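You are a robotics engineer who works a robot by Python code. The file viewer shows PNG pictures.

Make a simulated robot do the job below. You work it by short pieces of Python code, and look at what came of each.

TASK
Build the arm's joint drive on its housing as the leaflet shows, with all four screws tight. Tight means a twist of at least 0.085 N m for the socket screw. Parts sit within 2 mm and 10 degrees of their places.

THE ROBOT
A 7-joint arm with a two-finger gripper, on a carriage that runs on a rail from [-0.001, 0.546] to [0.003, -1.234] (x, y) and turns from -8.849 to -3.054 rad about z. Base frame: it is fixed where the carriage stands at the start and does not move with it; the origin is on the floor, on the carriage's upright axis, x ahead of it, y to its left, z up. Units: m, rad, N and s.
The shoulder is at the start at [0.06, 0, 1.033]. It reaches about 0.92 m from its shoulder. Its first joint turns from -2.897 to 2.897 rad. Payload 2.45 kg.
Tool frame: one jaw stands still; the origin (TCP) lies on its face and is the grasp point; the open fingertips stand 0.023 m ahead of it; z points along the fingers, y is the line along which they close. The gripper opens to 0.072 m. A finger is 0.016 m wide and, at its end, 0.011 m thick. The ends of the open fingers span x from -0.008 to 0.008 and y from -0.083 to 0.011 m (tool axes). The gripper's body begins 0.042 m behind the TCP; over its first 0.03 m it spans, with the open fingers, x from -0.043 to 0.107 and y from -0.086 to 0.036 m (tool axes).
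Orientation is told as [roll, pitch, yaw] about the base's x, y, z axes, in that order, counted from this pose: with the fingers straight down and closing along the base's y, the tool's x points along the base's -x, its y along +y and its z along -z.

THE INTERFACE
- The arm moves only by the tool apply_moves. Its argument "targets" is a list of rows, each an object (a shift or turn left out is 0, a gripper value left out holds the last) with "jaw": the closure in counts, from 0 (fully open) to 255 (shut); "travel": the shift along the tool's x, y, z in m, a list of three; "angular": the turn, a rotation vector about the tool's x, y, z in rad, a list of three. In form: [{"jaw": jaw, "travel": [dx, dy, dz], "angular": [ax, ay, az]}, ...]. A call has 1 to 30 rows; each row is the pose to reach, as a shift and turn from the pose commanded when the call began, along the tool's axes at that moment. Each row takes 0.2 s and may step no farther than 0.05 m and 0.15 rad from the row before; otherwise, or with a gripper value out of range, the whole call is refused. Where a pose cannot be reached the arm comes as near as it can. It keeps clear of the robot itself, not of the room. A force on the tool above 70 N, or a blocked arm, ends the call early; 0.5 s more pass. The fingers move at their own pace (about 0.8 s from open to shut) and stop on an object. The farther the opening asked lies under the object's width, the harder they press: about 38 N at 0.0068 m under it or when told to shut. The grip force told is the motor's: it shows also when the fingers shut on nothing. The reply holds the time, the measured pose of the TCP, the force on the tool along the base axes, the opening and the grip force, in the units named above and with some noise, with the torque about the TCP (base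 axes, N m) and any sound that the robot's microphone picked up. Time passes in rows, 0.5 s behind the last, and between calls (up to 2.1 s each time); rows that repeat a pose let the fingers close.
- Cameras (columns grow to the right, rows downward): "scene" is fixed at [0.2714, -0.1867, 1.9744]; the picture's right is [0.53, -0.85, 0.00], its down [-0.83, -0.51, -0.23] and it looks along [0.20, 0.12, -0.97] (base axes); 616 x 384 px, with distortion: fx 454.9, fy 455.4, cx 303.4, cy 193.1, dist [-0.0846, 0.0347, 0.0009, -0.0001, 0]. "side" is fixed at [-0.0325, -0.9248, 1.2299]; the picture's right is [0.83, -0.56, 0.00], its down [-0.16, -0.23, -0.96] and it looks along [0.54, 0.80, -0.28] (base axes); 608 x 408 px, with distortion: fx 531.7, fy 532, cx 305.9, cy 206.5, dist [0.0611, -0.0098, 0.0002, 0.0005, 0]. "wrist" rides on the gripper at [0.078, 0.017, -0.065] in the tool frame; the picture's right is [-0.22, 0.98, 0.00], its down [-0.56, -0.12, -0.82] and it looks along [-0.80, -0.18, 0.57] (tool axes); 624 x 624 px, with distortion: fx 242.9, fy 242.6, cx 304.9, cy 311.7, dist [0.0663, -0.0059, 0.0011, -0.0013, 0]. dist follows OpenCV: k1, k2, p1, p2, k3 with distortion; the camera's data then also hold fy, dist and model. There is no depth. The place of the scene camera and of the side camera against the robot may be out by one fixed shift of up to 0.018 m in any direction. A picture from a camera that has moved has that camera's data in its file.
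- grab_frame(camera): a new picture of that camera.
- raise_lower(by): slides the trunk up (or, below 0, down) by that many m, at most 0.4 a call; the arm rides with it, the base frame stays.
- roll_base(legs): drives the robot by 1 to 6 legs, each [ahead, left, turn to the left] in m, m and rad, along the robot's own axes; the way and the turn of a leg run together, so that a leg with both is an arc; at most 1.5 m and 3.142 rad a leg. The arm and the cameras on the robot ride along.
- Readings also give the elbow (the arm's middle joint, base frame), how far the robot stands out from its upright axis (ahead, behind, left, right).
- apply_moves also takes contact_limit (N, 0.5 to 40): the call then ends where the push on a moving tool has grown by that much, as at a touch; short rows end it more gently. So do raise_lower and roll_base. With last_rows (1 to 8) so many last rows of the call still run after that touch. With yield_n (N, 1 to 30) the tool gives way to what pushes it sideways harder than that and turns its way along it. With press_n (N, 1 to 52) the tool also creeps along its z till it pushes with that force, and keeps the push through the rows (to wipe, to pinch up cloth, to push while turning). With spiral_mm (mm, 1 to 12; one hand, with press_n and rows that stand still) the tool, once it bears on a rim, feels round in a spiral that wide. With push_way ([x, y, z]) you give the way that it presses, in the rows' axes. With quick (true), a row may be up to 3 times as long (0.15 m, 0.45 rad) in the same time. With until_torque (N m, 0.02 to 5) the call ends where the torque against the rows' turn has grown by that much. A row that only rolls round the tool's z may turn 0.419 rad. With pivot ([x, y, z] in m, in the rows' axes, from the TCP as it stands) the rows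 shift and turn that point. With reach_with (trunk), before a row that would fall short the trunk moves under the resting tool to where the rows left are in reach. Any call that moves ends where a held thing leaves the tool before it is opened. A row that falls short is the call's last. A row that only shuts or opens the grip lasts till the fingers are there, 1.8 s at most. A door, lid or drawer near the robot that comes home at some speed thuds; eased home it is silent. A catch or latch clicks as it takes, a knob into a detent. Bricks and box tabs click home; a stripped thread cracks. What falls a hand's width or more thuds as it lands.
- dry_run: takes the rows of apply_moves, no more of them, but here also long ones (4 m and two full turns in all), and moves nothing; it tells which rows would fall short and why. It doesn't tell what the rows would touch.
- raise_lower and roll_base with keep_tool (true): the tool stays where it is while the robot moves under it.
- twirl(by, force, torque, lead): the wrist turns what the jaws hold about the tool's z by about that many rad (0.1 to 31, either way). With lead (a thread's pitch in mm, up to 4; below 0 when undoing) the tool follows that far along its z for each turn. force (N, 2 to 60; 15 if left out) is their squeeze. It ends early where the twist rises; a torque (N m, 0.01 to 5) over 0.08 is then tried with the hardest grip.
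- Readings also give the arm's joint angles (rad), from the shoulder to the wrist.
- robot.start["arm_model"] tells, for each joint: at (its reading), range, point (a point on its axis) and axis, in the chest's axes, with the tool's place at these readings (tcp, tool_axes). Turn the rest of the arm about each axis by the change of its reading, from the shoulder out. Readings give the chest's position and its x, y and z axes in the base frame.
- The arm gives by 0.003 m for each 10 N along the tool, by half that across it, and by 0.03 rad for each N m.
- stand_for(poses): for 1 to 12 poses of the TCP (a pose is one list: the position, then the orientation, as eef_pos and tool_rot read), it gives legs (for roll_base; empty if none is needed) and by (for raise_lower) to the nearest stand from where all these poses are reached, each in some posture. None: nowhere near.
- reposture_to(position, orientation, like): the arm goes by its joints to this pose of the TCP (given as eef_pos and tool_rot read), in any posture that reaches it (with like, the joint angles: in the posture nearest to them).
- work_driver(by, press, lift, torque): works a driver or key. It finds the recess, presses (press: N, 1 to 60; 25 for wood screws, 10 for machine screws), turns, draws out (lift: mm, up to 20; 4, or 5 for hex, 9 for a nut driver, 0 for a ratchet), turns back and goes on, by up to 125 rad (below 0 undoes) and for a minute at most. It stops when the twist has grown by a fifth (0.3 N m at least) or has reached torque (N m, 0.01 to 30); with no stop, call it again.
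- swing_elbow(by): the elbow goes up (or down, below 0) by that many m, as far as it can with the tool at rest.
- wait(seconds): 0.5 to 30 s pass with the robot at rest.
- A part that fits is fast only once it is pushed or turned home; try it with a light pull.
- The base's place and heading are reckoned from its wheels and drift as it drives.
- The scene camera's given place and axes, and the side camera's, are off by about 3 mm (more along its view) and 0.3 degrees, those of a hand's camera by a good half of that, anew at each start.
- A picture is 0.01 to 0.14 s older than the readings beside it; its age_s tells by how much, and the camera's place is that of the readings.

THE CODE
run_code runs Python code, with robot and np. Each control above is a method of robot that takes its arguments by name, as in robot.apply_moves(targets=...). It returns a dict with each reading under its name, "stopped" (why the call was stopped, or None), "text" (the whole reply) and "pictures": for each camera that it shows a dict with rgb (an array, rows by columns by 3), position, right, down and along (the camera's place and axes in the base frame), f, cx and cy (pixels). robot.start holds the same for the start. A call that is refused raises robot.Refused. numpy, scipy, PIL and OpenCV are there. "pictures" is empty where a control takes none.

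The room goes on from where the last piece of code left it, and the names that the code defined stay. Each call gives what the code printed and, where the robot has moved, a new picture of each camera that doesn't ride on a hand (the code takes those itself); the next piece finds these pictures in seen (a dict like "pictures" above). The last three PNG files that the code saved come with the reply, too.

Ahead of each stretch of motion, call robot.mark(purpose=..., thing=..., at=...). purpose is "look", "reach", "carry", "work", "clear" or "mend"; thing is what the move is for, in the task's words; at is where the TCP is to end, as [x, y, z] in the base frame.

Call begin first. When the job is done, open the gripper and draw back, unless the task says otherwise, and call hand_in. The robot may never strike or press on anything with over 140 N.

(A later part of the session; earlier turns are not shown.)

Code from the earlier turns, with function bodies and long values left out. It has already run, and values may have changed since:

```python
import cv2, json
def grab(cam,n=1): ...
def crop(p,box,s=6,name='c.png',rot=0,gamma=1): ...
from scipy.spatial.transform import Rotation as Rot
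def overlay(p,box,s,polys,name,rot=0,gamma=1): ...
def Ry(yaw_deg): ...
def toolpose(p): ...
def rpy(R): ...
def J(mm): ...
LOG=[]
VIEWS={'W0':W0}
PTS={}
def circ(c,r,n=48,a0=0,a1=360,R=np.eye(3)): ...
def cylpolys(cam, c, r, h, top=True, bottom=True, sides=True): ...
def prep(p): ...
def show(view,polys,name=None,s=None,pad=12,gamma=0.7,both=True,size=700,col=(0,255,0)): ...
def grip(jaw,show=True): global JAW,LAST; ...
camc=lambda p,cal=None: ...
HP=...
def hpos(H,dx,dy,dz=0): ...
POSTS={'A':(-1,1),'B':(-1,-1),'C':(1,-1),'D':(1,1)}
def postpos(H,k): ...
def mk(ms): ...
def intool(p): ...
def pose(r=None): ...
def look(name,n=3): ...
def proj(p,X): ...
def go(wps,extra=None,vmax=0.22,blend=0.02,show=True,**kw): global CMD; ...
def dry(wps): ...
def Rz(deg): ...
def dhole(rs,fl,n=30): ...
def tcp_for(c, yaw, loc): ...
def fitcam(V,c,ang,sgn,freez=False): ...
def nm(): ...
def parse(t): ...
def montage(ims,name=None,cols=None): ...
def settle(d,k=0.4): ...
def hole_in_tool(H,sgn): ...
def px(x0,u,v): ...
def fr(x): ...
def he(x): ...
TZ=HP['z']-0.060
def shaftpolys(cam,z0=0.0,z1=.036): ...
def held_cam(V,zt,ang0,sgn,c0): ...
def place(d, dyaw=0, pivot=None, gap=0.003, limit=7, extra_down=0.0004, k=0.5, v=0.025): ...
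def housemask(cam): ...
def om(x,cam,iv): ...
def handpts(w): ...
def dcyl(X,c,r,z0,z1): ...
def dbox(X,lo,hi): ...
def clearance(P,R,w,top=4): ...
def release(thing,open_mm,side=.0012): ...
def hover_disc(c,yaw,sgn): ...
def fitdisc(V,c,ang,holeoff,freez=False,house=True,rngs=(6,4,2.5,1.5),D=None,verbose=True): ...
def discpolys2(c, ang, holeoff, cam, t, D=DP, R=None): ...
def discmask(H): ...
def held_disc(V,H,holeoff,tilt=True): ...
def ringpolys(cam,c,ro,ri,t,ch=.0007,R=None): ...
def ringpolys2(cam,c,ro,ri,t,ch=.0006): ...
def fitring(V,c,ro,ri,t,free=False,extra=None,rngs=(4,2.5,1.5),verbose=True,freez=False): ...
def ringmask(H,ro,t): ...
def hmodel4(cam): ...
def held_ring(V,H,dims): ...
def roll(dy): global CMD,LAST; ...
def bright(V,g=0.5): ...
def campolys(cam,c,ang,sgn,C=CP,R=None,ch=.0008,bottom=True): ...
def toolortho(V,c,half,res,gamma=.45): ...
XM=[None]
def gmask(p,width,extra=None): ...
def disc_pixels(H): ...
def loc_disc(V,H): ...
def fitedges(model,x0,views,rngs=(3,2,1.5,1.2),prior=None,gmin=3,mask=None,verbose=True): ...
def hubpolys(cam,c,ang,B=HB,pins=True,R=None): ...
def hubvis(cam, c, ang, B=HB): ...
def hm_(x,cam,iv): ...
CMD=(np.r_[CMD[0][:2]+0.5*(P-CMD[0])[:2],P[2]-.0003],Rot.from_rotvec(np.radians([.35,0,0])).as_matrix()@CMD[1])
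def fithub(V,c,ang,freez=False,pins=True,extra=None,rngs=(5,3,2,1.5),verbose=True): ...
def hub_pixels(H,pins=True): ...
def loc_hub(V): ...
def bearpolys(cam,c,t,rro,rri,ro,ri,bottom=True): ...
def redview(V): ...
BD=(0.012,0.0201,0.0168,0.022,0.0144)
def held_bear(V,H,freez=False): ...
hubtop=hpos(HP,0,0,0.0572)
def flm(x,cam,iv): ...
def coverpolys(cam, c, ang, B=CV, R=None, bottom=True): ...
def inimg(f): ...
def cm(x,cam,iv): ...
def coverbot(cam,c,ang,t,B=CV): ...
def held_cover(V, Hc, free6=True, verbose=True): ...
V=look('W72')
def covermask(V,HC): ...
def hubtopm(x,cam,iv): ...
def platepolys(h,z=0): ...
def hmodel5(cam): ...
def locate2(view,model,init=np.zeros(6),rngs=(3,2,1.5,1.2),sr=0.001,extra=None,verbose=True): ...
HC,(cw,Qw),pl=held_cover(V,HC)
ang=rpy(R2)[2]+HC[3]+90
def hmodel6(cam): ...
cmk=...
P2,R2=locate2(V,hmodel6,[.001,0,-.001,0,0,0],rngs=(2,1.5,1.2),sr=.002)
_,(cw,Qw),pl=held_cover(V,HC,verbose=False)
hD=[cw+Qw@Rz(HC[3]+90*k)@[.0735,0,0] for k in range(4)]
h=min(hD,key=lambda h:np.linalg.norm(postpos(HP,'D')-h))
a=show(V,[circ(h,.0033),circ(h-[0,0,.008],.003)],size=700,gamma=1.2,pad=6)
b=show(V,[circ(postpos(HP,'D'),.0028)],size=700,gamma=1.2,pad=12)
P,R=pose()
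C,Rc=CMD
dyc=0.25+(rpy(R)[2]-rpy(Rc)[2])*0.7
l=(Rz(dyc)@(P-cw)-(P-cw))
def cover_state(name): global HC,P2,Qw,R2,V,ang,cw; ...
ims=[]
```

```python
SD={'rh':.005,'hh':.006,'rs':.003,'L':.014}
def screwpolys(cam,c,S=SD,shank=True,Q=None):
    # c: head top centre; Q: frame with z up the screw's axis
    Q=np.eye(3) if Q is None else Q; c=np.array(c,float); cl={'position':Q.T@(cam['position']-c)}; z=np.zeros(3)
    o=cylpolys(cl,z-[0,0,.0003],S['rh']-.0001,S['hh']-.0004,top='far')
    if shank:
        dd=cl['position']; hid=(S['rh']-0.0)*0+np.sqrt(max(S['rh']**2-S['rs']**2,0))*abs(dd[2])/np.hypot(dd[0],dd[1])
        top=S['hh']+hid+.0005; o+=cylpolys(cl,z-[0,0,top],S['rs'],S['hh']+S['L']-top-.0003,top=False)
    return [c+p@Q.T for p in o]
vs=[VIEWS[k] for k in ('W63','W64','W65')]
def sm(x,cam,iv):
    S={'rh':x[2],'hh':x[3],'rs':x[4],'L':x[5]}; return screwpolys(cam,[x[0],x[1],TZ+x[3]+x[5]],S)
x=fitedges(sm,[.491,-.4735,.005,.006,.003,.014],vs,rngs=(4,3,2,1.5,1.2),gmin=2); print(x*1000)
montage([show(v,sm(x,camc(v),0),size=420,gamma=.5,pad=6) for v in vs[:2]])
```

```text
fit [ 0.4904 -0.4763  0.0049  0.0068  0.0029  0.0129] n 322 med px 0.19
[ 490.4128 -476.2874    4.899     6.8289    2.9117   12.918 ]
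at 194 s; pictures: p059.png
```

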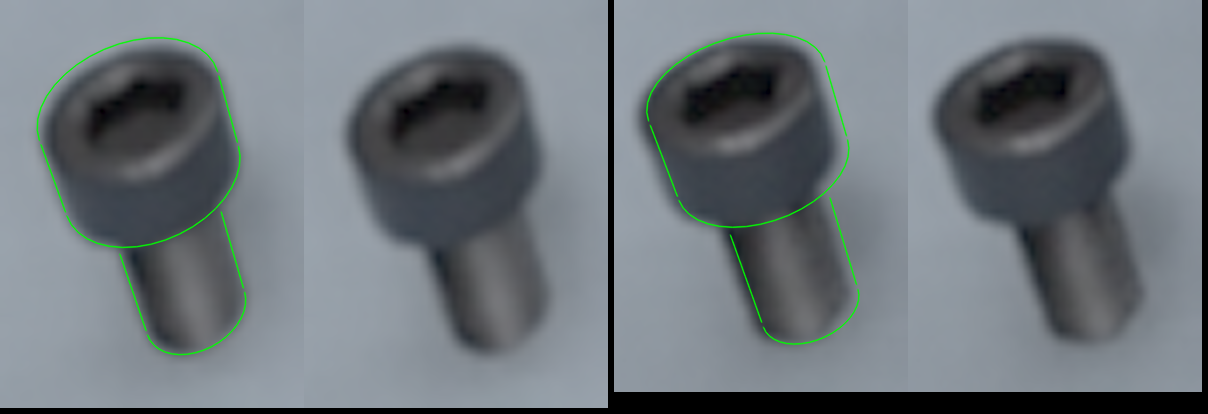

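```python
for v in vs:
    x=fitedges(sm,[.4904,-.4763,.005,.006,.003,.0137],[v],rngs=(3,2,1.5,1.2),gmin=2,verbose=False); print((x*1000).round(2))
    vb=bright(dict(v),.5); x=fitedges(sm,x,[vb],rngs=(2,1.5,1.2),gmin=2,verbose=False); print('  bright',(x*1000).round(2))
montage([show(v,sm(x,camc(v),0),size=420,gamma=.5,pad=6)])
```

```text
[ 490.37 -476.27    4.91    6.22    2.93   12.84]
  bright [ 490.34 -476.26    4.81    6.24    2.84   12.82]
[ 491.01 -476.39    4.96    6.27    2.95   13.04]
  bright [ 490.98 -476.36    4.85    6.25    2.87   13.04]
[ 490.7  -476.91    4.95    6.27    2.96   13.01]
  bright [ 490.67 -476.88    4.84    6.26    2.87   13.01]
at 194 s; pictures: p060.png
```

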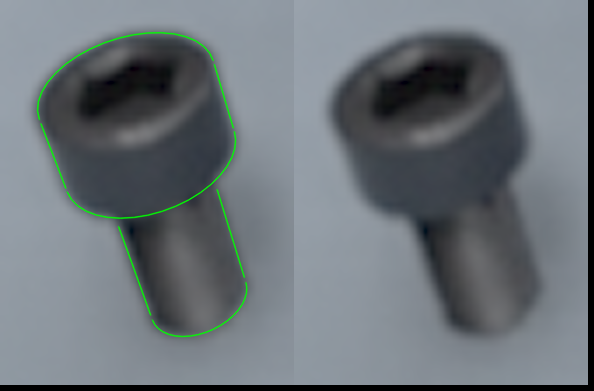

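```python
SD={'rh':.00497,'hh':.00625,'rs':.00296,'L':.0132}
S=release('cover',72,side=.0015)
r=go([{'p':S+[0,0,.003],'v':.03,'b':.001},{'p':np.array([S[0],S[1],0.992]),'v':.10}])
V=look('W75')
SC={'sc1':np.array([.770,-.421]),'sc2':np.array([.580,-.473]),'sc3':np.array([.4907,-.4765]),'sc4':np.array([.456,-.547])}
syaw=-90
Th=tcp_for([*SC['sc2'],TZ+.0197+.023+.009],syaw,[0,-.008,0])
robot.mark(purpose='reach',thing='socket screw',at=(Th-[0,0,.014]).round(4).tolist())
roll(-0.27)
r=go([{'p':Th+[0,0,.02],'R':Ry(syaw),'jaw':J(20),'b':.01,'v':.15},{'p':Th,'v':.05}])
V=look('W76')
def fitscrew(V,xy,ztop=None,verbose=True,rngs=(6,4,2.5,1.5,1.2)):
    m=gmask(V,V['width']); z=TZ+SD['hh']+SD['L'] if ztop is None else ztop
    x=fitedges(lambda x,cam,iv:screwpolys(cam,x),np.r_[xy,z],[V],mask=mk([m]),rngs=rngs,gmin=2,prior=lambda y:(y[2]-z)/.001,verbose=verbose); return x
x=fitscrew(V,SC['sc2']); P,R=pose(); print('in tool',R.T@(x-P))
montage([crop(V,(0,0,624,624),1,None,rot=2),show(V,screwpolys(camc(V),x),size=560,gamma=.5,pad=25)])
```

```text
4 rows t=195.9 F=[0.6, 0.2, -0.5] T=[-0.03, 0.03, 0.0] w=0.0719 gf=0.2 stop=None | at [ 0.5727 -0.1928  0.9926] [ -0.2   -0.29 -89.55] err mm [-0.58  0.1   0.64]
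None [0.0045, -0.4175, 0.006] [0.0, -0.4178, 1.0331] [ 0.573  -0.4615  0.9922] [ -0.2506  -0.291  -89.4753]
7 rows t=199.7 F=[0.0, -0.7, 0.3] T=[0.03, 0.0, 0.01] w=0.0201 gf=0.0 stop=None | at [ 0.5879 -0.4749  0.8927] [ -0.3   -0.24 -89.58] err mm [-0.1  -1.9   0.79]
fit [ 0.5781 -0.4752  0.8586] n 123 med px 0.15
in tool [-0.     -0.0096  0.0342]
at 200 s; pictures: scene, side, p061.png
```

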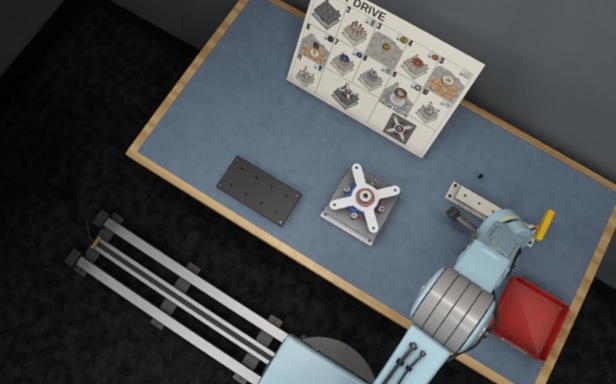

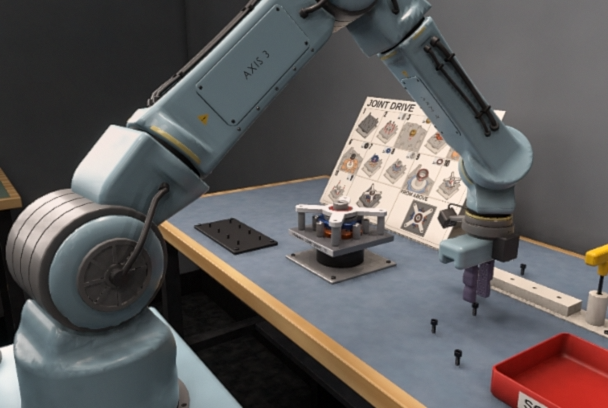

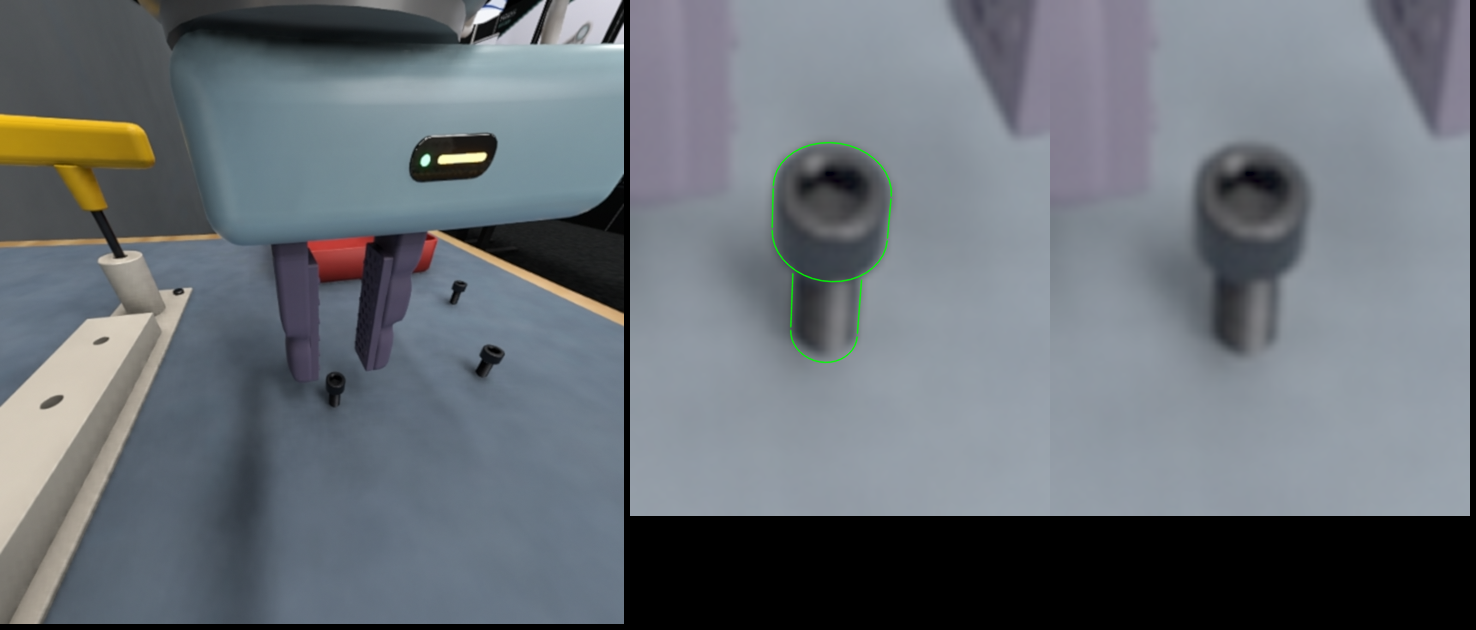

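```python
def approach_screw(x,loc=(0,-.0060,.0183),k=0.6):
    P,R=pose(); T=x-R@np.array(loc); d=settle(T-P,k); C=CMD[0]; print('move',((T-P)*1000).round(2),'cmd',(d*1000).round(2))
    return go([{'p':C+[d[0],d[1],d[2]*.45],'v':.025,'b':.002},{'p':C+d,'v':.015}],contact_limit=4)
V0=V; r=approach_screw(x)
V=look('W77'); x1=fitscrew(V,x[:2],x[2],rngs=(4,2.5,1.5,1.2)); P,R=pose(); print('in tool',R.T@(x1-P))
ms=[gmask(v,v['width']) for v in (V0,V)]
x2=fitedges(lambda x,cam,iv:screwpolys(cam,x),x1,[V0,V],mask=mk(ms),gmin=2); print('two-view in tool',R.T@(x2-P))
montage([show(V,screwpolys(camc(V),x1),size=600,gamma=.5,pad=25)])
```

```text
move [ -3.68  -0.13 -15.87] cmd [ -3.72  -0.89 -15.87]
5 rows t=201.5 F=[0.4, -0.7, 0.1] T=[-0.01, -0.03, -0.04] w=0.0201 gf=0.0 stop=stopped in row 5: the force on the tool changed by as much as was asked; the commanded pose now lies on the row's line, as far along as the tool got | at [ 0.5836 -0.477   0.8798] [ -0.28  -0.3  -89.71] err mm [-0.71 -3.06  3.67]
fit [ 0.5778 -0.4774  0.8581] n 88 med px 0.13
in tool [-0.0003 -0.0057  0.0217]
fit [ 0.5784 -0.4745  0.8607] n 184 med px 0.36
two-view in tool [ 0.0026 -0.005   0.0191]
at 202 s; pictures: scene, side, p062.png
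```

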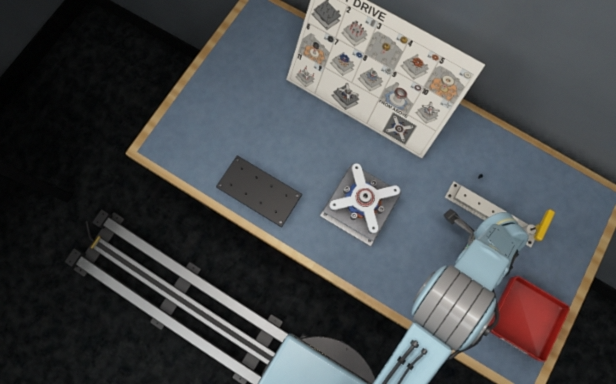

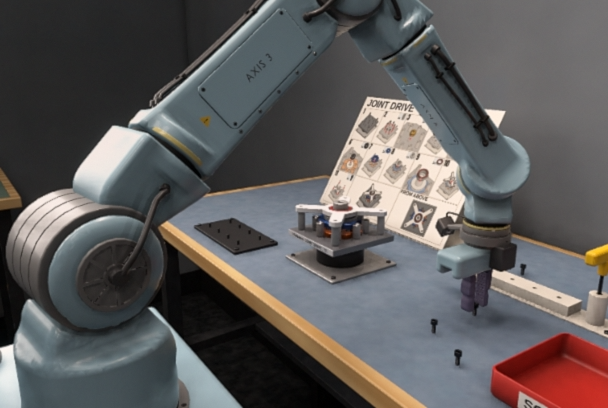

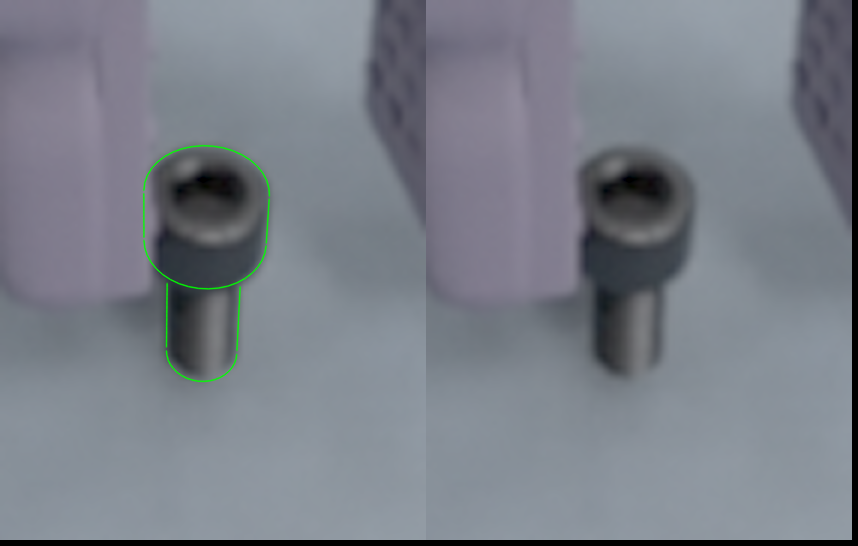

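```python
print(LOG[-2]); print(LOG[-1])
montage([crop(V,(0,0,624,624),1,None,rot=2),crop(V0,(0,0,624,624),1,None,rot=2)])
S2=grab('side',4); montage([crop(S2,(420,200,608,380),6,None,gamma=.8)])
```

```text
time_s: 199.7
eef_pos: [0.5887, -0.4733, 0.8917]
tool_rot: [-0.005, -0.006, -1.562]
ft_force: [0.0, -0.7, 0.3]
ft_torque: [0.03, 0.0, 0.01]
width: 0.0201
finger_force: 0.0
joint angles: [-0.15, 0.777, -0.377, 1.738, 0.185, 0.824, 0.915]
elbow: [0.3673, -0.3837, 1.2977]
joints allow a turn about the tool's z of: [3.665, -4.887]
trunk travel left (down, up): [-0.516, 0.074]
robot x, y, heading: [0.0023, -0.4198, 0.004]
stands out: [0.653, 0.228, 1.175, 1.026]
chest position: [0.0008, -0.4195, 1.034]
chest axes: [[1.0, 0.0039, 0.0], [-0.0039, 1.0, 0.0], [0.0, 0.0, 1.0]]
time_s: 201.5
eef_pos: [0.5854, -0.4729, 0.8799]
tool_rot: [-0.005, -0.006, -1.563]
ft_force: [0.4, -0.7, 0.1]
ft_torque: [-0.01, -0.03, -0.04]
width: 0.0201
finger_force: 0.0
joint angles: [-0.141, 0.792, -0.367, 1.758, 0.209, 0.782, 0.913]
elbow: [0.3741, -0.3873, 1.2923]
joints allow a turn about the tool's z of: [3.665, -4.887]
trunk travel left (down, up): [-0.516, 0.074]
robot x, y, heading: [0.0023, -0.4198, 0.004]
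stands out: [0.648, 0.228, 1.175, 1.026]
chest position: [0.0008, -0.4196, 1.034]
chest axes: [[1.0, 0.0039, 0.0], [-0.0039, 1.0, 0.0], [0.0, 0.0, 1.0]]
stopped in row 5: the force on the tool changed by as much as was asked; the commanded pose now lies on the row's line, as far along as the tool got
at 202 s; pictures: p063.png, p064.png
```

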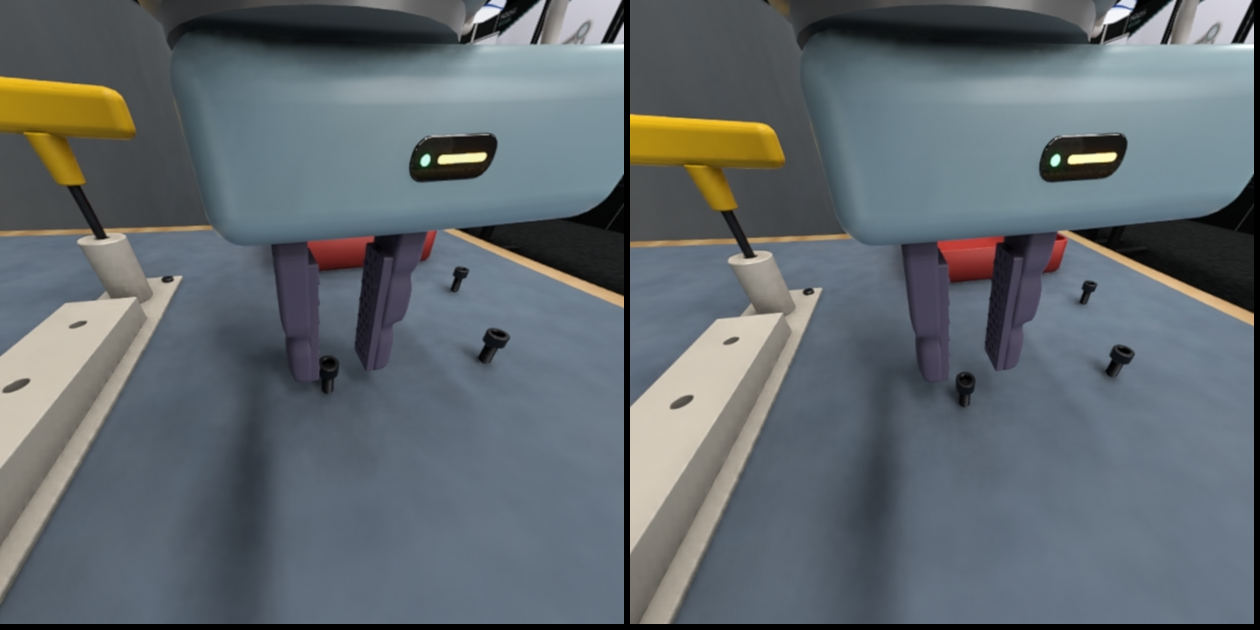

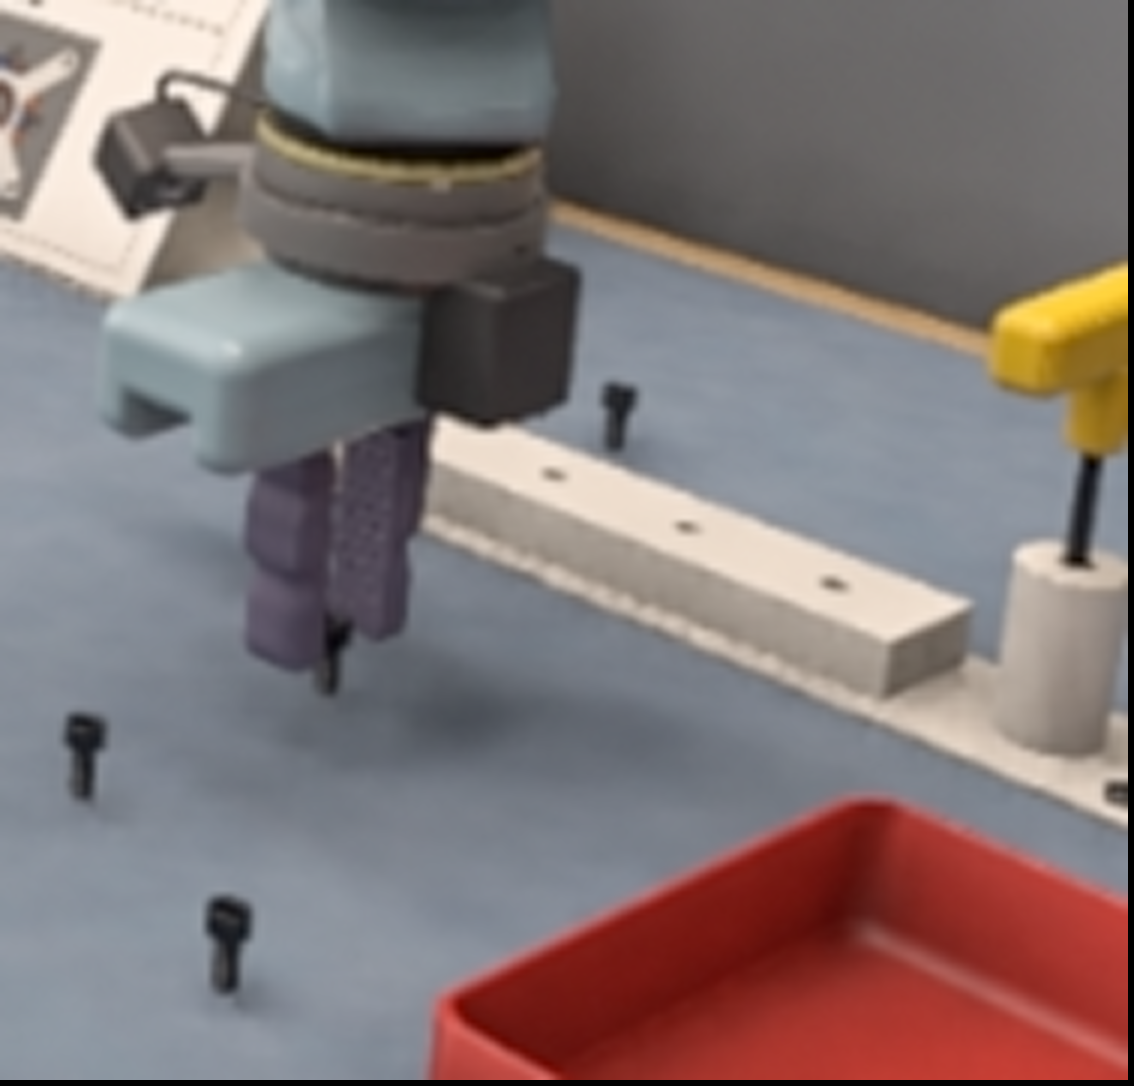

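```python
Vb=look('W77b',8); P,R=intool(Vb); cam=camc(Vb)
tip=lambda y0,y1,z:[P+np.array([[.008,y0,z],[.008,y1,z],[-.008,y1,z],[-.008,y0,z],[.008,y0,z]])@R.T]
pl=tip(0,.011,.023)+[P+np.linspace([.008,0,0],[.008,0,.023],5)@R.T]+tip(-.0201,-.0311,.023)
m=gmask(Vb,Vb['width'])
def sm2(x,cam,iv): return screwpolys(cam,x[:3],Q=Rot.from_rotvec([x[3],x[4],0]).as_matrix())
for v in (V0,Vb):
    Pv,Rv=intool(v); mm_=gmask(v,v['width']); x0_=x if v is V0 else x1
    xx=fitedges(sm2,np.r_[x0_,0,0],[v],mask=mk([mm_]),gmin=2,prior=lambda y:np.r_[y[3]/.005,y[4]/.1]); print('tool',(Rv.T@(xx[:3]-Pv)*1000).round(2),np.degrees(xx[3:]))
    for s in('sc3','sc4'):
        q=fitscrew(v,SC[s],verbose=False); print('  ',s,(q*1000).round(2))
montage([show(Vb,pl+screwpolys(cam,x1),size=850,gamma=.5,pad=10)])
```

```text
fit [ 0.5776 -0.4769  0.8565 -0.001   0.0036] n 122 med px 0.08
tool [ -1.77 -10.14  36.35] [-0.0585  0.2076]
   sc3 [ 486.51 -477.48  858.43]
   sc4 [ 450.8  -550.82  858.59]
fit [ 0.5773 -0.4785  0.8567 -0.0007 -0.0074] n 89 med px 0.11
tool [-1.44 -6.13 23.07] [-0.0378 -0.4238]
   sc3 [ 486.18 -478.85  858.52]
   sc4 [ 449.99 -552.42  858.55]
at 202 s; pictures: p065.png
```

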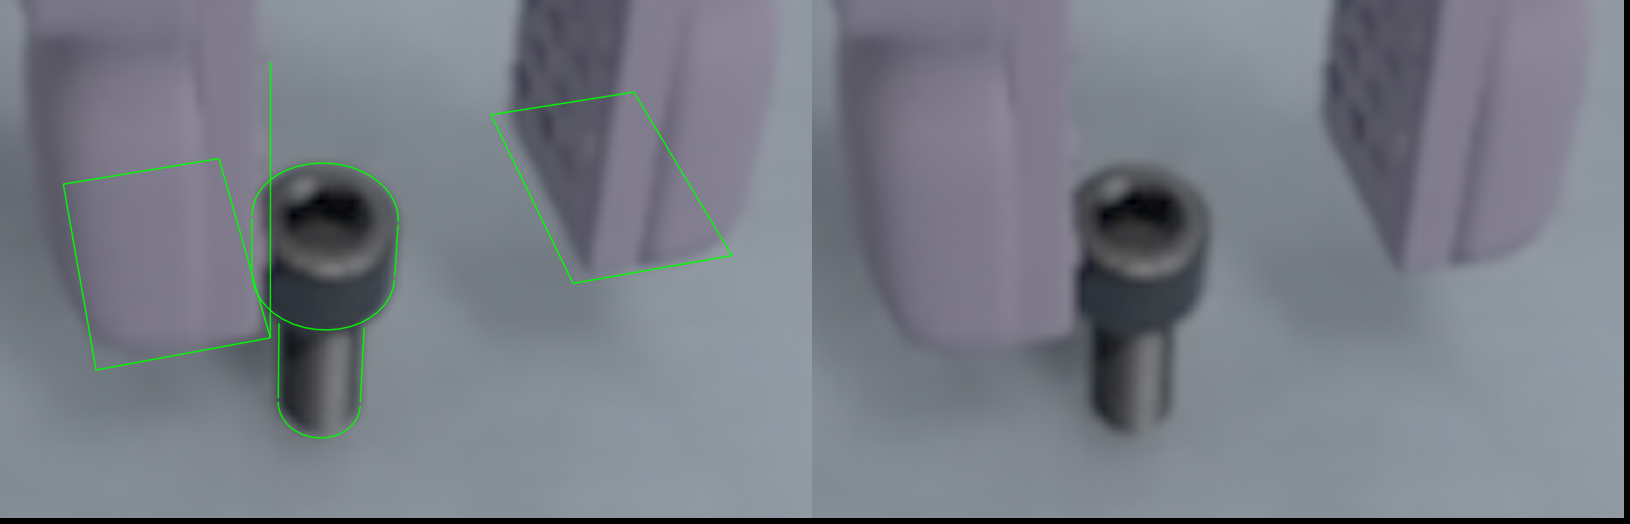

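```python
S2=grab('side',12); cs=camc(S2); P,R=intool(Vb)
def fingers(P,R,w):
    o=[]
    for y0,y1 in((0.0003,.011),(-w-.0003,-w-.011)):
        o+=[P+np.array([[.008,y0,.023],[.008,y1,.023],[-.008,y1,.023],[-.008,y0,.023],[.008,y0,.023]])@R.T]
        o+=[P+np.array([[sx,y0,-.022],[sx,y0,.023]])@R.T for sx in(-.008,.008)]
    return o
H1=P+R@[-.0015,-.0061,.023]; H2=P+R@[.0022,-.0051,.019]
uv=proj(cs,np.array([P]))[0]; b=(int(uv[0])-28,int(uv[1])-12,int(uv[0])+18,int(uv[1])+38)
a1=overlay(cs,b,13,[(p,(0,255,0)) for p in fingers(P,R,.0201)]+[(p,(255,255,0)) for p in screwpolys(cs,H1)],None,gamma=.7)
a2=overlay(cs,b,13,[(p,(0,255,0)) for p in fingers(P,R,.0201)]+[(p,(255,255,0)) for p in screwpolys(cs,H2)],None,gamma=.7)
montage([a1,a2,crop(cs,b,13,None,gamma=.7)])
```

```text
at 202 s; pictures: p066.png
```

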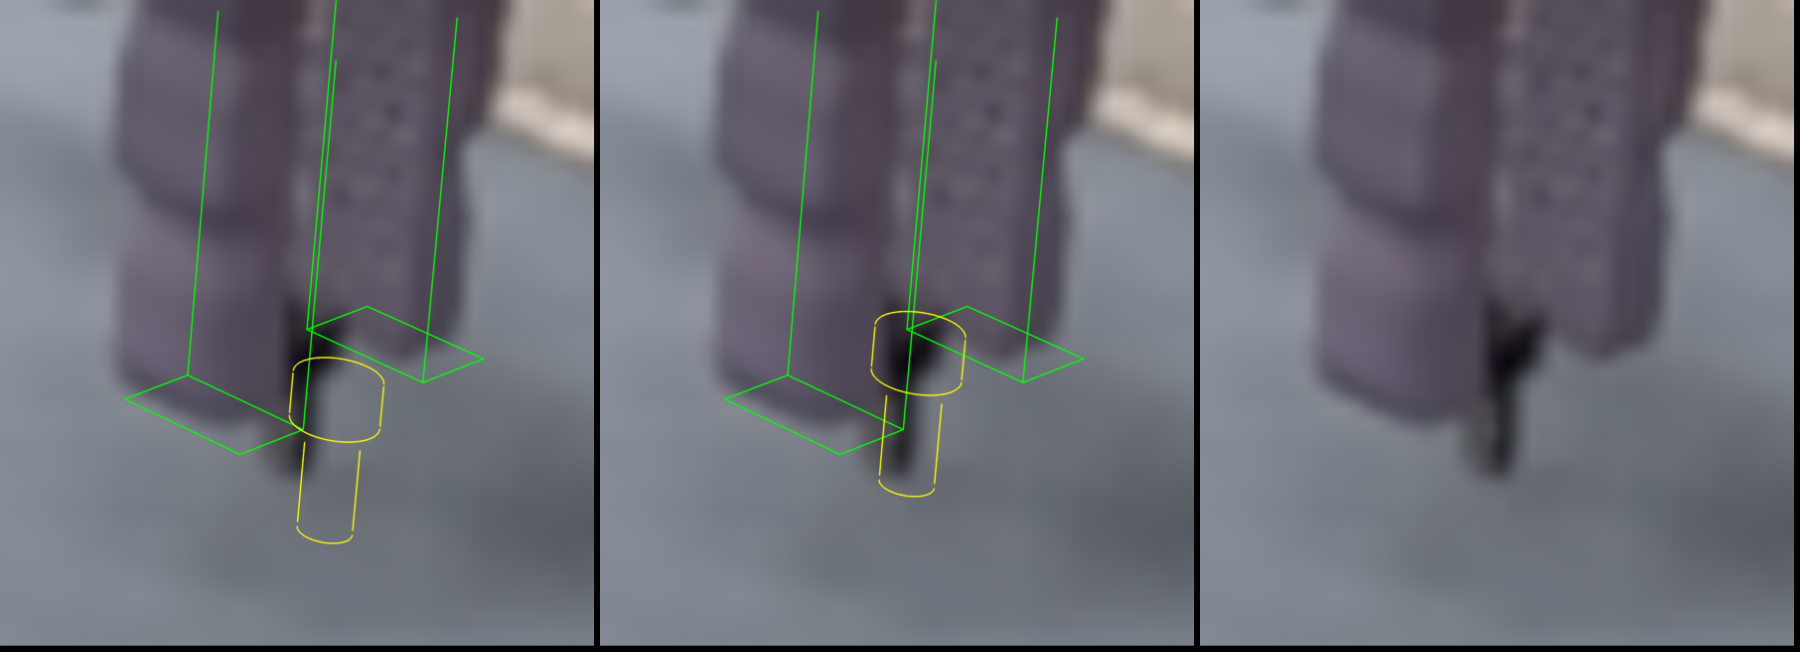

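```python
ZS=0.8605
for v,zt in ((V0,.8610),(Vb,.8606)):
    Pv,Rv=intool(v); mm_=gmask(v,v['width'])
    f=lambda x,cam,iv:screwpolys(cam,[x[0],x[1],zt],{'rh':x[2],'hh':x[3],'rs':x[4],'L':x[5]})
    xx=fitedges(f,[.5785,-.474,.0048,.006,.0029,.0128],[v],mask=mk([mm_]),gmin=2,rngs=(4,3,2,1.5,1.2)); print((xx*1000).round(2),'tool',(Rv.T@(np.r_[xx[:2],zt]-Pv)*1000).round(2))
montage([show(Vb,f(xx,camc(Vb),0),size=600,gamma=.5,pad=10)])
```

```text
fit [ 0.5787 -0.4733  0.0048  0.0062  0.0029  0.0126] n 123 med px 0.08
[ 578.75 -473.27    4.78    6.23    2.89   12.58] tool [ 1.83 -8.97 31.78]
fit [ 0.5785 -0.4749  0.0049  0.0062  0.0029  0.0126] n 90 med px 0.07
[ 578.49 -474.94    4.87    6.21    2.91   12.64] tool [ 2.14 -4.98 19.17]
at 202 s; pictures: p067.png
```

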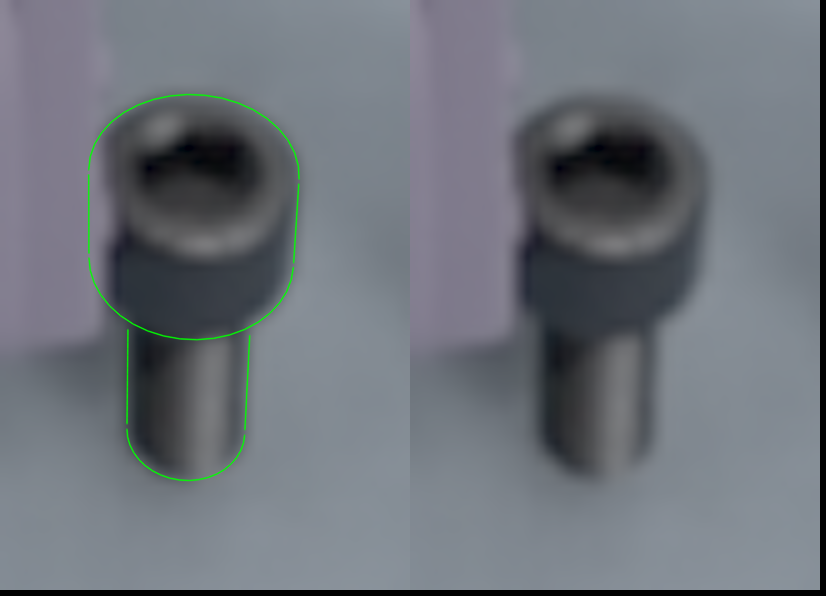

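```python
SD.update(rh=.00483,hh=.00621,rs=.0029,L=.0126)
def fitscrew(V,xy,ztop=None,verbose=True,rngs=(6,4,2.5,1.5,1.2),sz=.0003):
    m=gmask(V,V['width']); z=0.8607 if ztop is None else ztop
    return fitedges(lambda x,cam,iv:screwpolys(cam,x),np.r_[xy,z],[V],mask=mk([m]),rngs=rngs,gmin=2,prior=lambda y:(y[2]-z)/sz,verbose=verbose)
C,Rc=CMD; robot.mark(purpose='reach',thing='socket screw',at=(C+Rc@[.002,.0006,.0009]).round(4).tolist())
r=go([{'p':C+Rc@[.0020,.0006,.0009],'v':.008}],contact_limit=4)
V=look('W78'); P,R=pose()
for sz in(.0003,.01):
    x1=fitscrew(V,[.5785,-.4745],sz=sz); print('in tool',(R.T@(x1-P)*1000).round(2))
print(LAST['eef_pos'])
montage([show(V,screwpolys(camc(V),x1),size=600,gamma=.5,pad=25)])
```

```text
2 rows t=202.5 F=[0.0, 0.8, 0.1] T=[-0.02, 0.02, -0.03] w=0.0201 gf=0.0 stop=None | at [ 0.5851 -0.4736  0.8795] [ -0.26  -0.29 -89.54] err mm [ 0.23 -1.74  0.67]
fit [ 0.5787 -0.4743  0.8606] n 86 med px 0.2
in tool [-0.5  -6.28 18.93]
fit [ 0.5777 -0.4776  0.8572] n 97 med px 0.14
in tool [-3.78 -7.35 22.34]
[0.5869, -0.4718, 0.8794]
at 202 s; pictures: scene, side, p068.png
```

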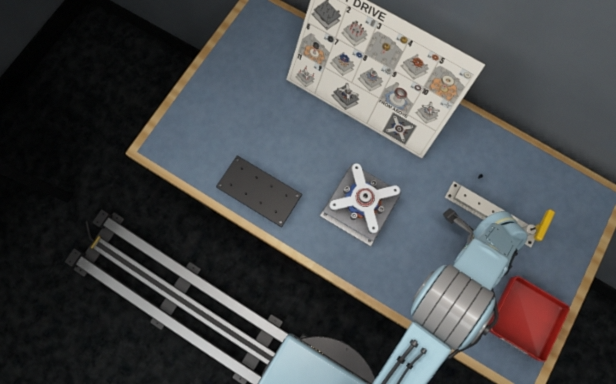

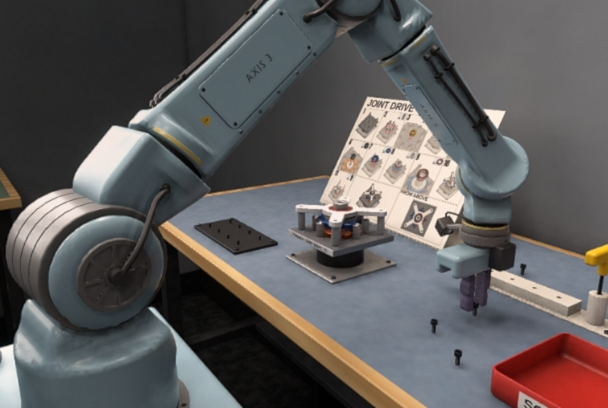

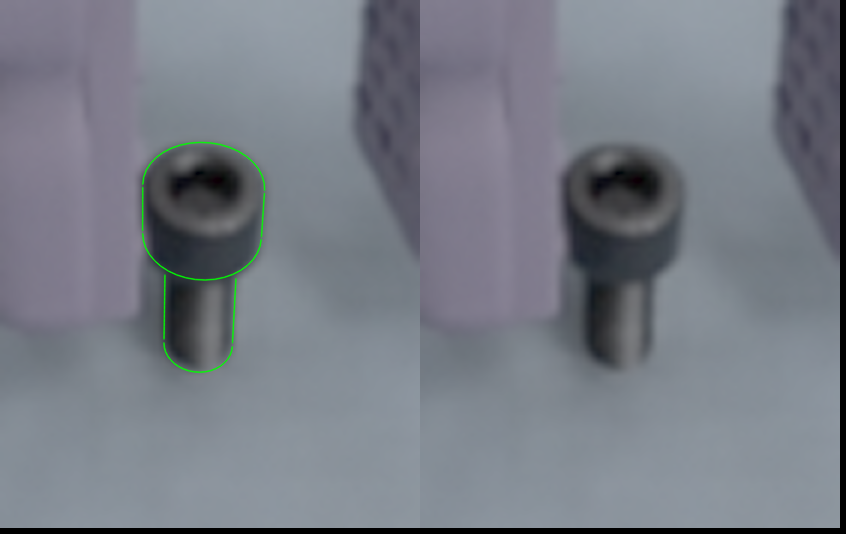

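```python
grip(J(2))
V=look('W79'); P,R=pose()
x1=fitscrew(V,(P+R@[-.0005,-.0045,.0189])[:2],sz=.0003); HS=R.T@(x1-P); print('in tool',(HS*1000).round(2))
def held_screw(V,HS,sz=.0003,st=.03,verbose=True):
    P,R=intool(V); m=gmask(V,V['width']); F=np.diag([-1.,1,-1])
    fr=lambda x:(P+R@x[:3],R@F@Rot.from_rotvec([x[3],x[4],0]).as_matrix())
    def f(x,cam,iv):
        c,Q=fr(x); return screwpolys(cam,c,Q=Q)
    x0=np.r_[HS,0,0][:5]
    x=fitedges(f,x0,[V],mask=mk([m]),rngs=(3,2,1.5,1.2),gmin=2,prior=lambda y:np.r_[(y[2]-x0[2])/sz,y[3]/st,y[4]/.003],verbose=verbose)
    c,Q=fr(x); return x,c,c-Q[:,2]*.020,f(x,camc(V),0)
hs,c_,tip_,pl=held_screw(V,HS); print(hs*1000)
montage([show(V,pl,size=600,gamma=.5,pad=25)])
```

```text
grip t=203.2 F=[0.4, -1.0, 0.5] T=[-0.02, -0.01, 0.01] w=0.0085 gf=23.4 stop=None
fit [ 0.5798 -0.4756  0.8607] n 39 med px 0.13
in tool [-1.85 -6.09 19.35]
fit [-0.0018 -0.0058  0.0194 -0.0108 -0.    ] n 43 med px 0.17
[ -1.768   -5.8268  19.3703 -10.764   -0.0089]
at 203 s; pictures: scene, side, p069.png
```

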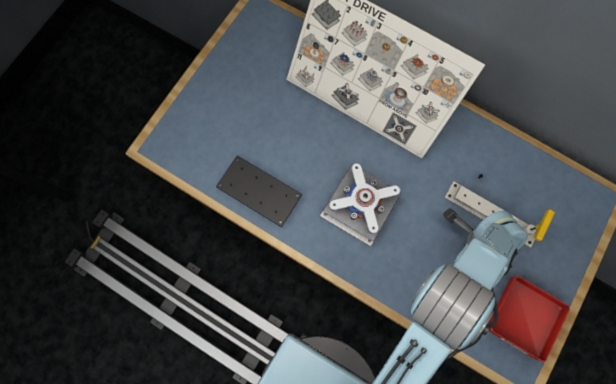

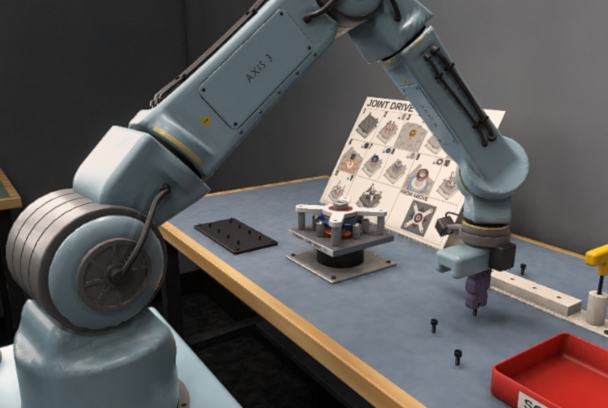

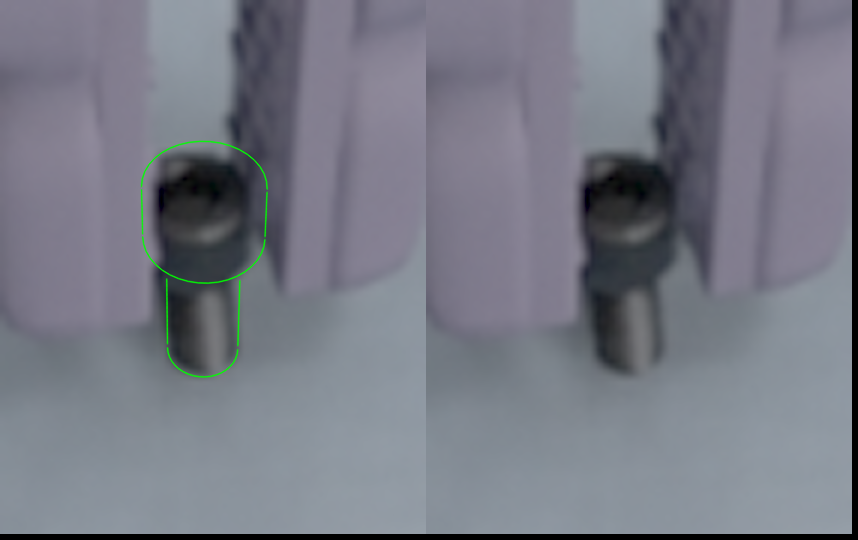

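```python
hole=lambda k:postpos(HP,k)+[0,0,.008]
OFF=np.array([.003,0,0])  # true minus FK after the carriage move, rough
T=tcp_for(hole('C')+[0,0,.020+.006],syaw,[0,-.0044,.019])-OFF; print(T)
robot.mark(purpose='carry',thing='socket screw',at=(T-[0,0,.014]).round(4).tolist())
C=CMD[0]
r=go([{'p':C+[0,0,.03],'v':.08,'b':.01,'jaw':255},{'p':np.array([C[0],C[1]+.07,T[2]+.012]),'b':.04},{'p':T+[0,0,.012],'b':.008},{'p':T,'v':.04}])
V=look('W80',5)
S2=grab('side',8); cs=camc(S2); P,R=pose(); uv=proj(cs,np.array([P]))[0]; b=(int(uv[0])-25,int(uv[1])-5,int(uv[0])+25,int(uv[1])+45)
montage([crop(V,(0,0,624,624),1,None,rot=2),crop(V,(265,205,335,285),8,None,rot=2,gamma=.6),crop(cs,b,12,None,gamma=.7)])
```

```text
[ 0.5945 -0.2453  0.9901]
13 rows t=206.3 F=[0.0, 0.1, -0.6] T=[0.01, -0.01, -0.01] w=0.0085 gf=22.9 stop=None | at [ 0.5948 -0.2465  0.9893] [ -0.16  -0.24 -89.59] err mm [ 0.36 -1.14 -0.79]
at 206 s; pictures: scene, side, p070.png
```

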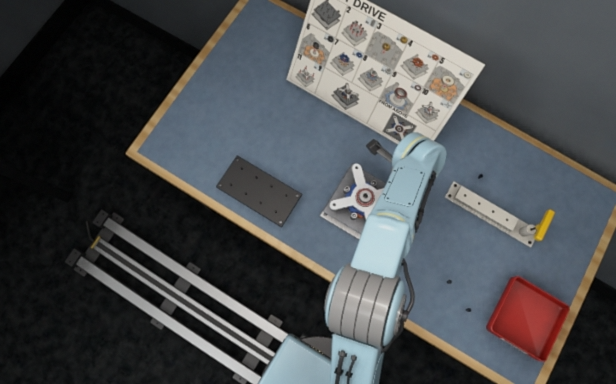

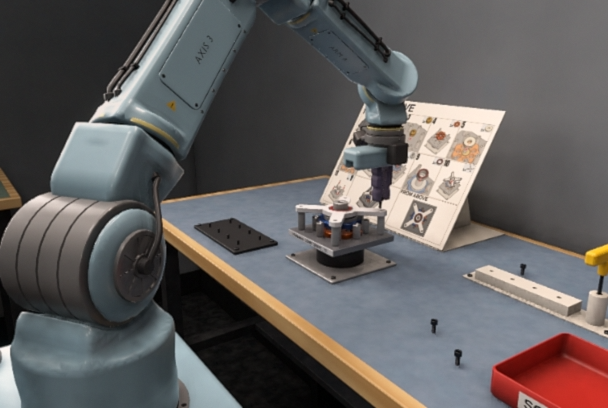

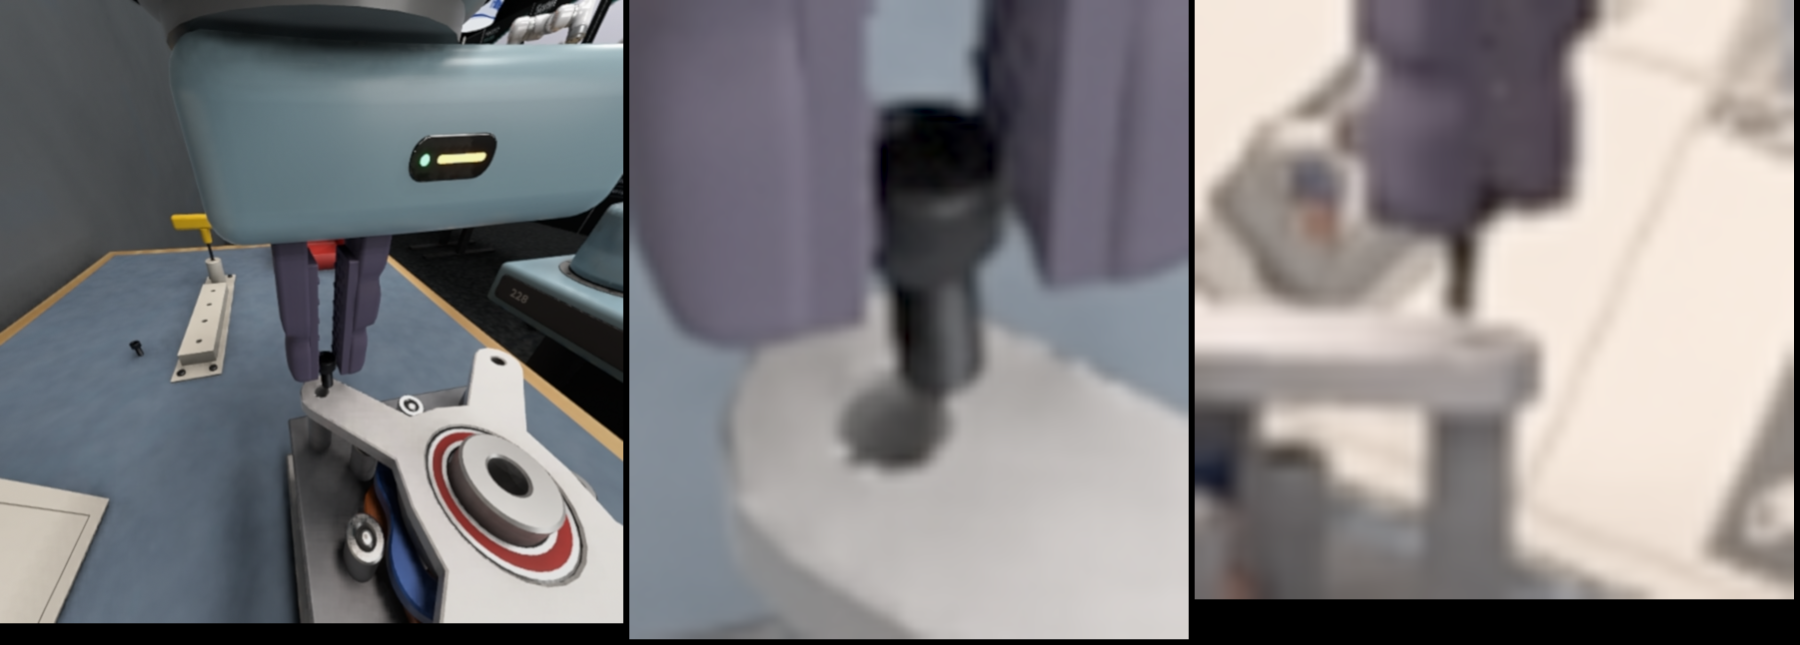

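```python
COV={'c':hpos(HP,0.00007,0.0002,0.0449),'ang':45+HP['yaw']-0.2}
def cmodel(cam):
    b_=hpos(HP,0,.0003,.0447); d=cam['position'][:2]-b_[:2]; a=np.degrees(np.arctan2(d[1],d[0]))
    L=coverpolys(cam,COV['c'],COV['ang']); L=[p for i,p in enumerate(L) if i>0 and (i-1)%5 in(0,3,4)]
    return L+[circ(b_,BD[1],40,a-120,a+120),circ(b_,BD[2],40,a-110,a+110)]
SM=[((-.006,-.012,.015),(.006,.002,.040))]
def hubmask(V):
    cam=camc(V); pts=np.r_[circ(hubtop,.0142),circ(hubtop-[0,0,.012],.0142)]
    return cv2.fillConvexPoly(np.zeros((624,624),np.uint8),cv2.convexHull(np.clip(proj(cam,pts),-3000,3000).astype(np.int32)),1)>0
def loc_cover(V,init,extra=SM,rngs=(6,4,3,2,1.5,1.2),verbose=True):
    XM[0]=hubmask(V); o=locate2(V,cmodel,np.r_[init,0,0,0],rngs=rngs,sr=.003,extra=extra,verbose=verbose); XM[0]=None; return o
for init in([0,0,0],[.003,0,0]): P2,R2=loc_cover(V,init)
print(rpy(R2),(P2-pose()[0])*1000)
montage([show(V,cmodel(camc(V)),size=850)])
```

```text
fit [-0.0019 -0.0001 -0.0032  0.0016  0.0011 -0.0042] n 82 med px 0.47
fit [ 0.0048  0.0002  0.0025  0.001  -0.0011 -0.0024] n 51 med px 0.19
[ -0.0918  -0.185  -89.7252] [4.7831 0.2432 2.504 ]
at 206 s; pictures: p071.png
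```

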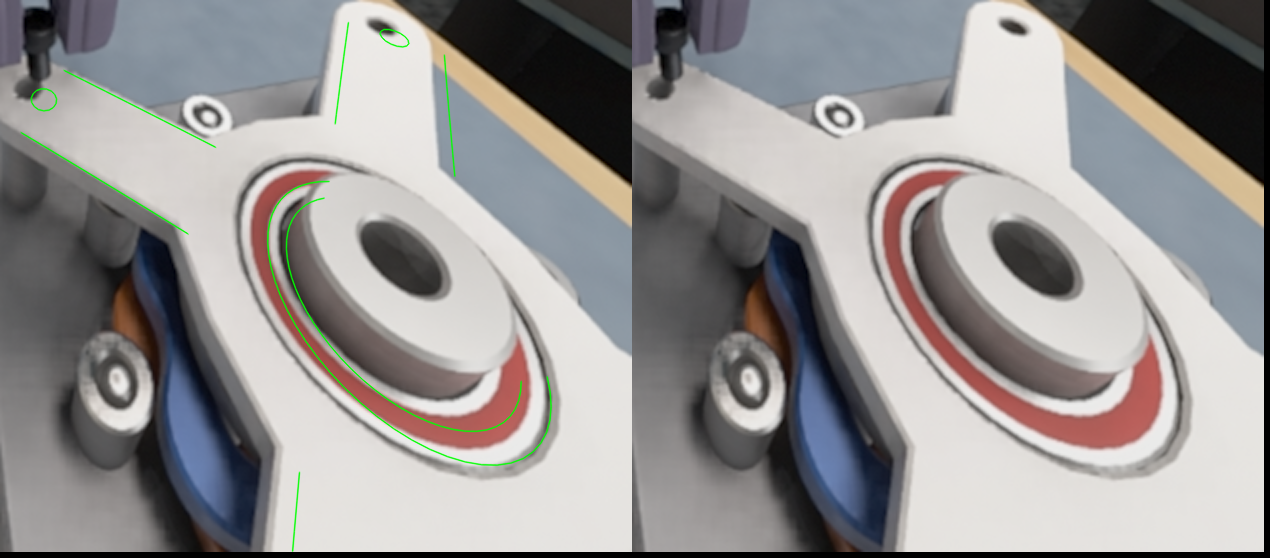

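```python
from scipy.ndimage import map_coordinates, gaussian_filter
def coarse(V,model,m,rng=.006,step=.001,rz=.004):
    P,R=V['fk']; Pc,Rc=toolpose(V); V['off']=np.r_[P-Pc,Rot.from_matrix(R@Rc.T).as_rotvec()]; cam=camc(V)
    pls=model(cam); X=np.concatenate(pls); uv=proj(cam,X); tg=np.concatenate([np.gradient(proj(cam,p),axis=0) for p in pls]); n=np.stack([-tg[:,1],tg[:,0]],1); n/=np.linalg.norm(n,axis=1)[:,None]+1e-9
    ok=inimg(mk([m]))(uv,0)>0; ok&=((X-cam['position'])@cam['along']>0.01); X=X[ok]; n=n[ok]
    im=V['rgb'].astype(float); gx=[gaussian_filter(im[...,c],1.2,order=(0,1)) for c in range(3)]; gy=[gaussian_filter(im[...,c],1.2,order=(1,0)) for c in range(3)]
    g=np.stack(np.meshgrid(np.arange(-rng,rng+1e-9,step),np.arange(-rng,rng+1e-9,step),np.arange(-rz,rz+1e-9,step)),-1).reshape(-1,3)
    U=proj(cam,X[None]-g[:,None]); co=[U[...,1].ravel(),U[...,0].ravel()]
    s=sum(((map_coordinates(gx[c],co,order=1).reshape(U.shape[:2])*n[:,0]+map_coordinates(gy[c],co,order=1).reshape(U.shape[:2])*n[:,1])**2) for c in range(3))
    s=np.sqrt(np.sqrt(s)).mean(1); i=np.argsort(-s)[:3]; return g[i],s[i]
def cmodel(cam):
    b_=hpos(HP,0,.0003,.0447); d=cam['position'][:2]-b_[:2]; a=np.degrees(np.arctan2(d[1],d[0]))
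    L=coverpolys(cam,COV['c'],COV['ang']); L=[p for i,p in enumerate(L) if i>0 and (i-1)%5 in(0,1,3,4)]
    return L+[circ(b_,BD[1],40,a-120,a+120),circ(b_,BD[2],40,a-110,a+110)]
def loc_cover(V,extra=SM,verbose=True,xm=None):
    XM[0]=hubmask(V) if xm is None else hubmask(V)|xm; g,s=coarse(V,cmodel,gmask(V,V['width'],extra))
    if verbose: print('coarse',(g*1000).round(1).tolist(),s.round(2))
    o=locate2(V,cmodel,np.r_[g[0],0,0,0],rngs=(2.5,2,1.5,1.2),sr=.003,extra=extra,verbose=verbose); XM[0]=None; return o
P2,R2=loc_cover(V); print(rpy(R2),(P2-pose()[0])*1000)
montage([show(V,cmodel(camc(V)),size=850)])
```

```text
coarse [[1.0, 2.0, -1.0], [2.0, 2.0, 0.0], [1.0, 2.0, 0.0]] [6.86 6.3  6.03]
fit [ 0.001   0.0017 -0.0005  0.0005 -0.0005 -0.0069] n 167 med px 0.17
[ -0.1253  -0.2153 -89.9852] [ 1.0018  1.6875 -0.5338]
at 206 s; pictures: p072.png
```

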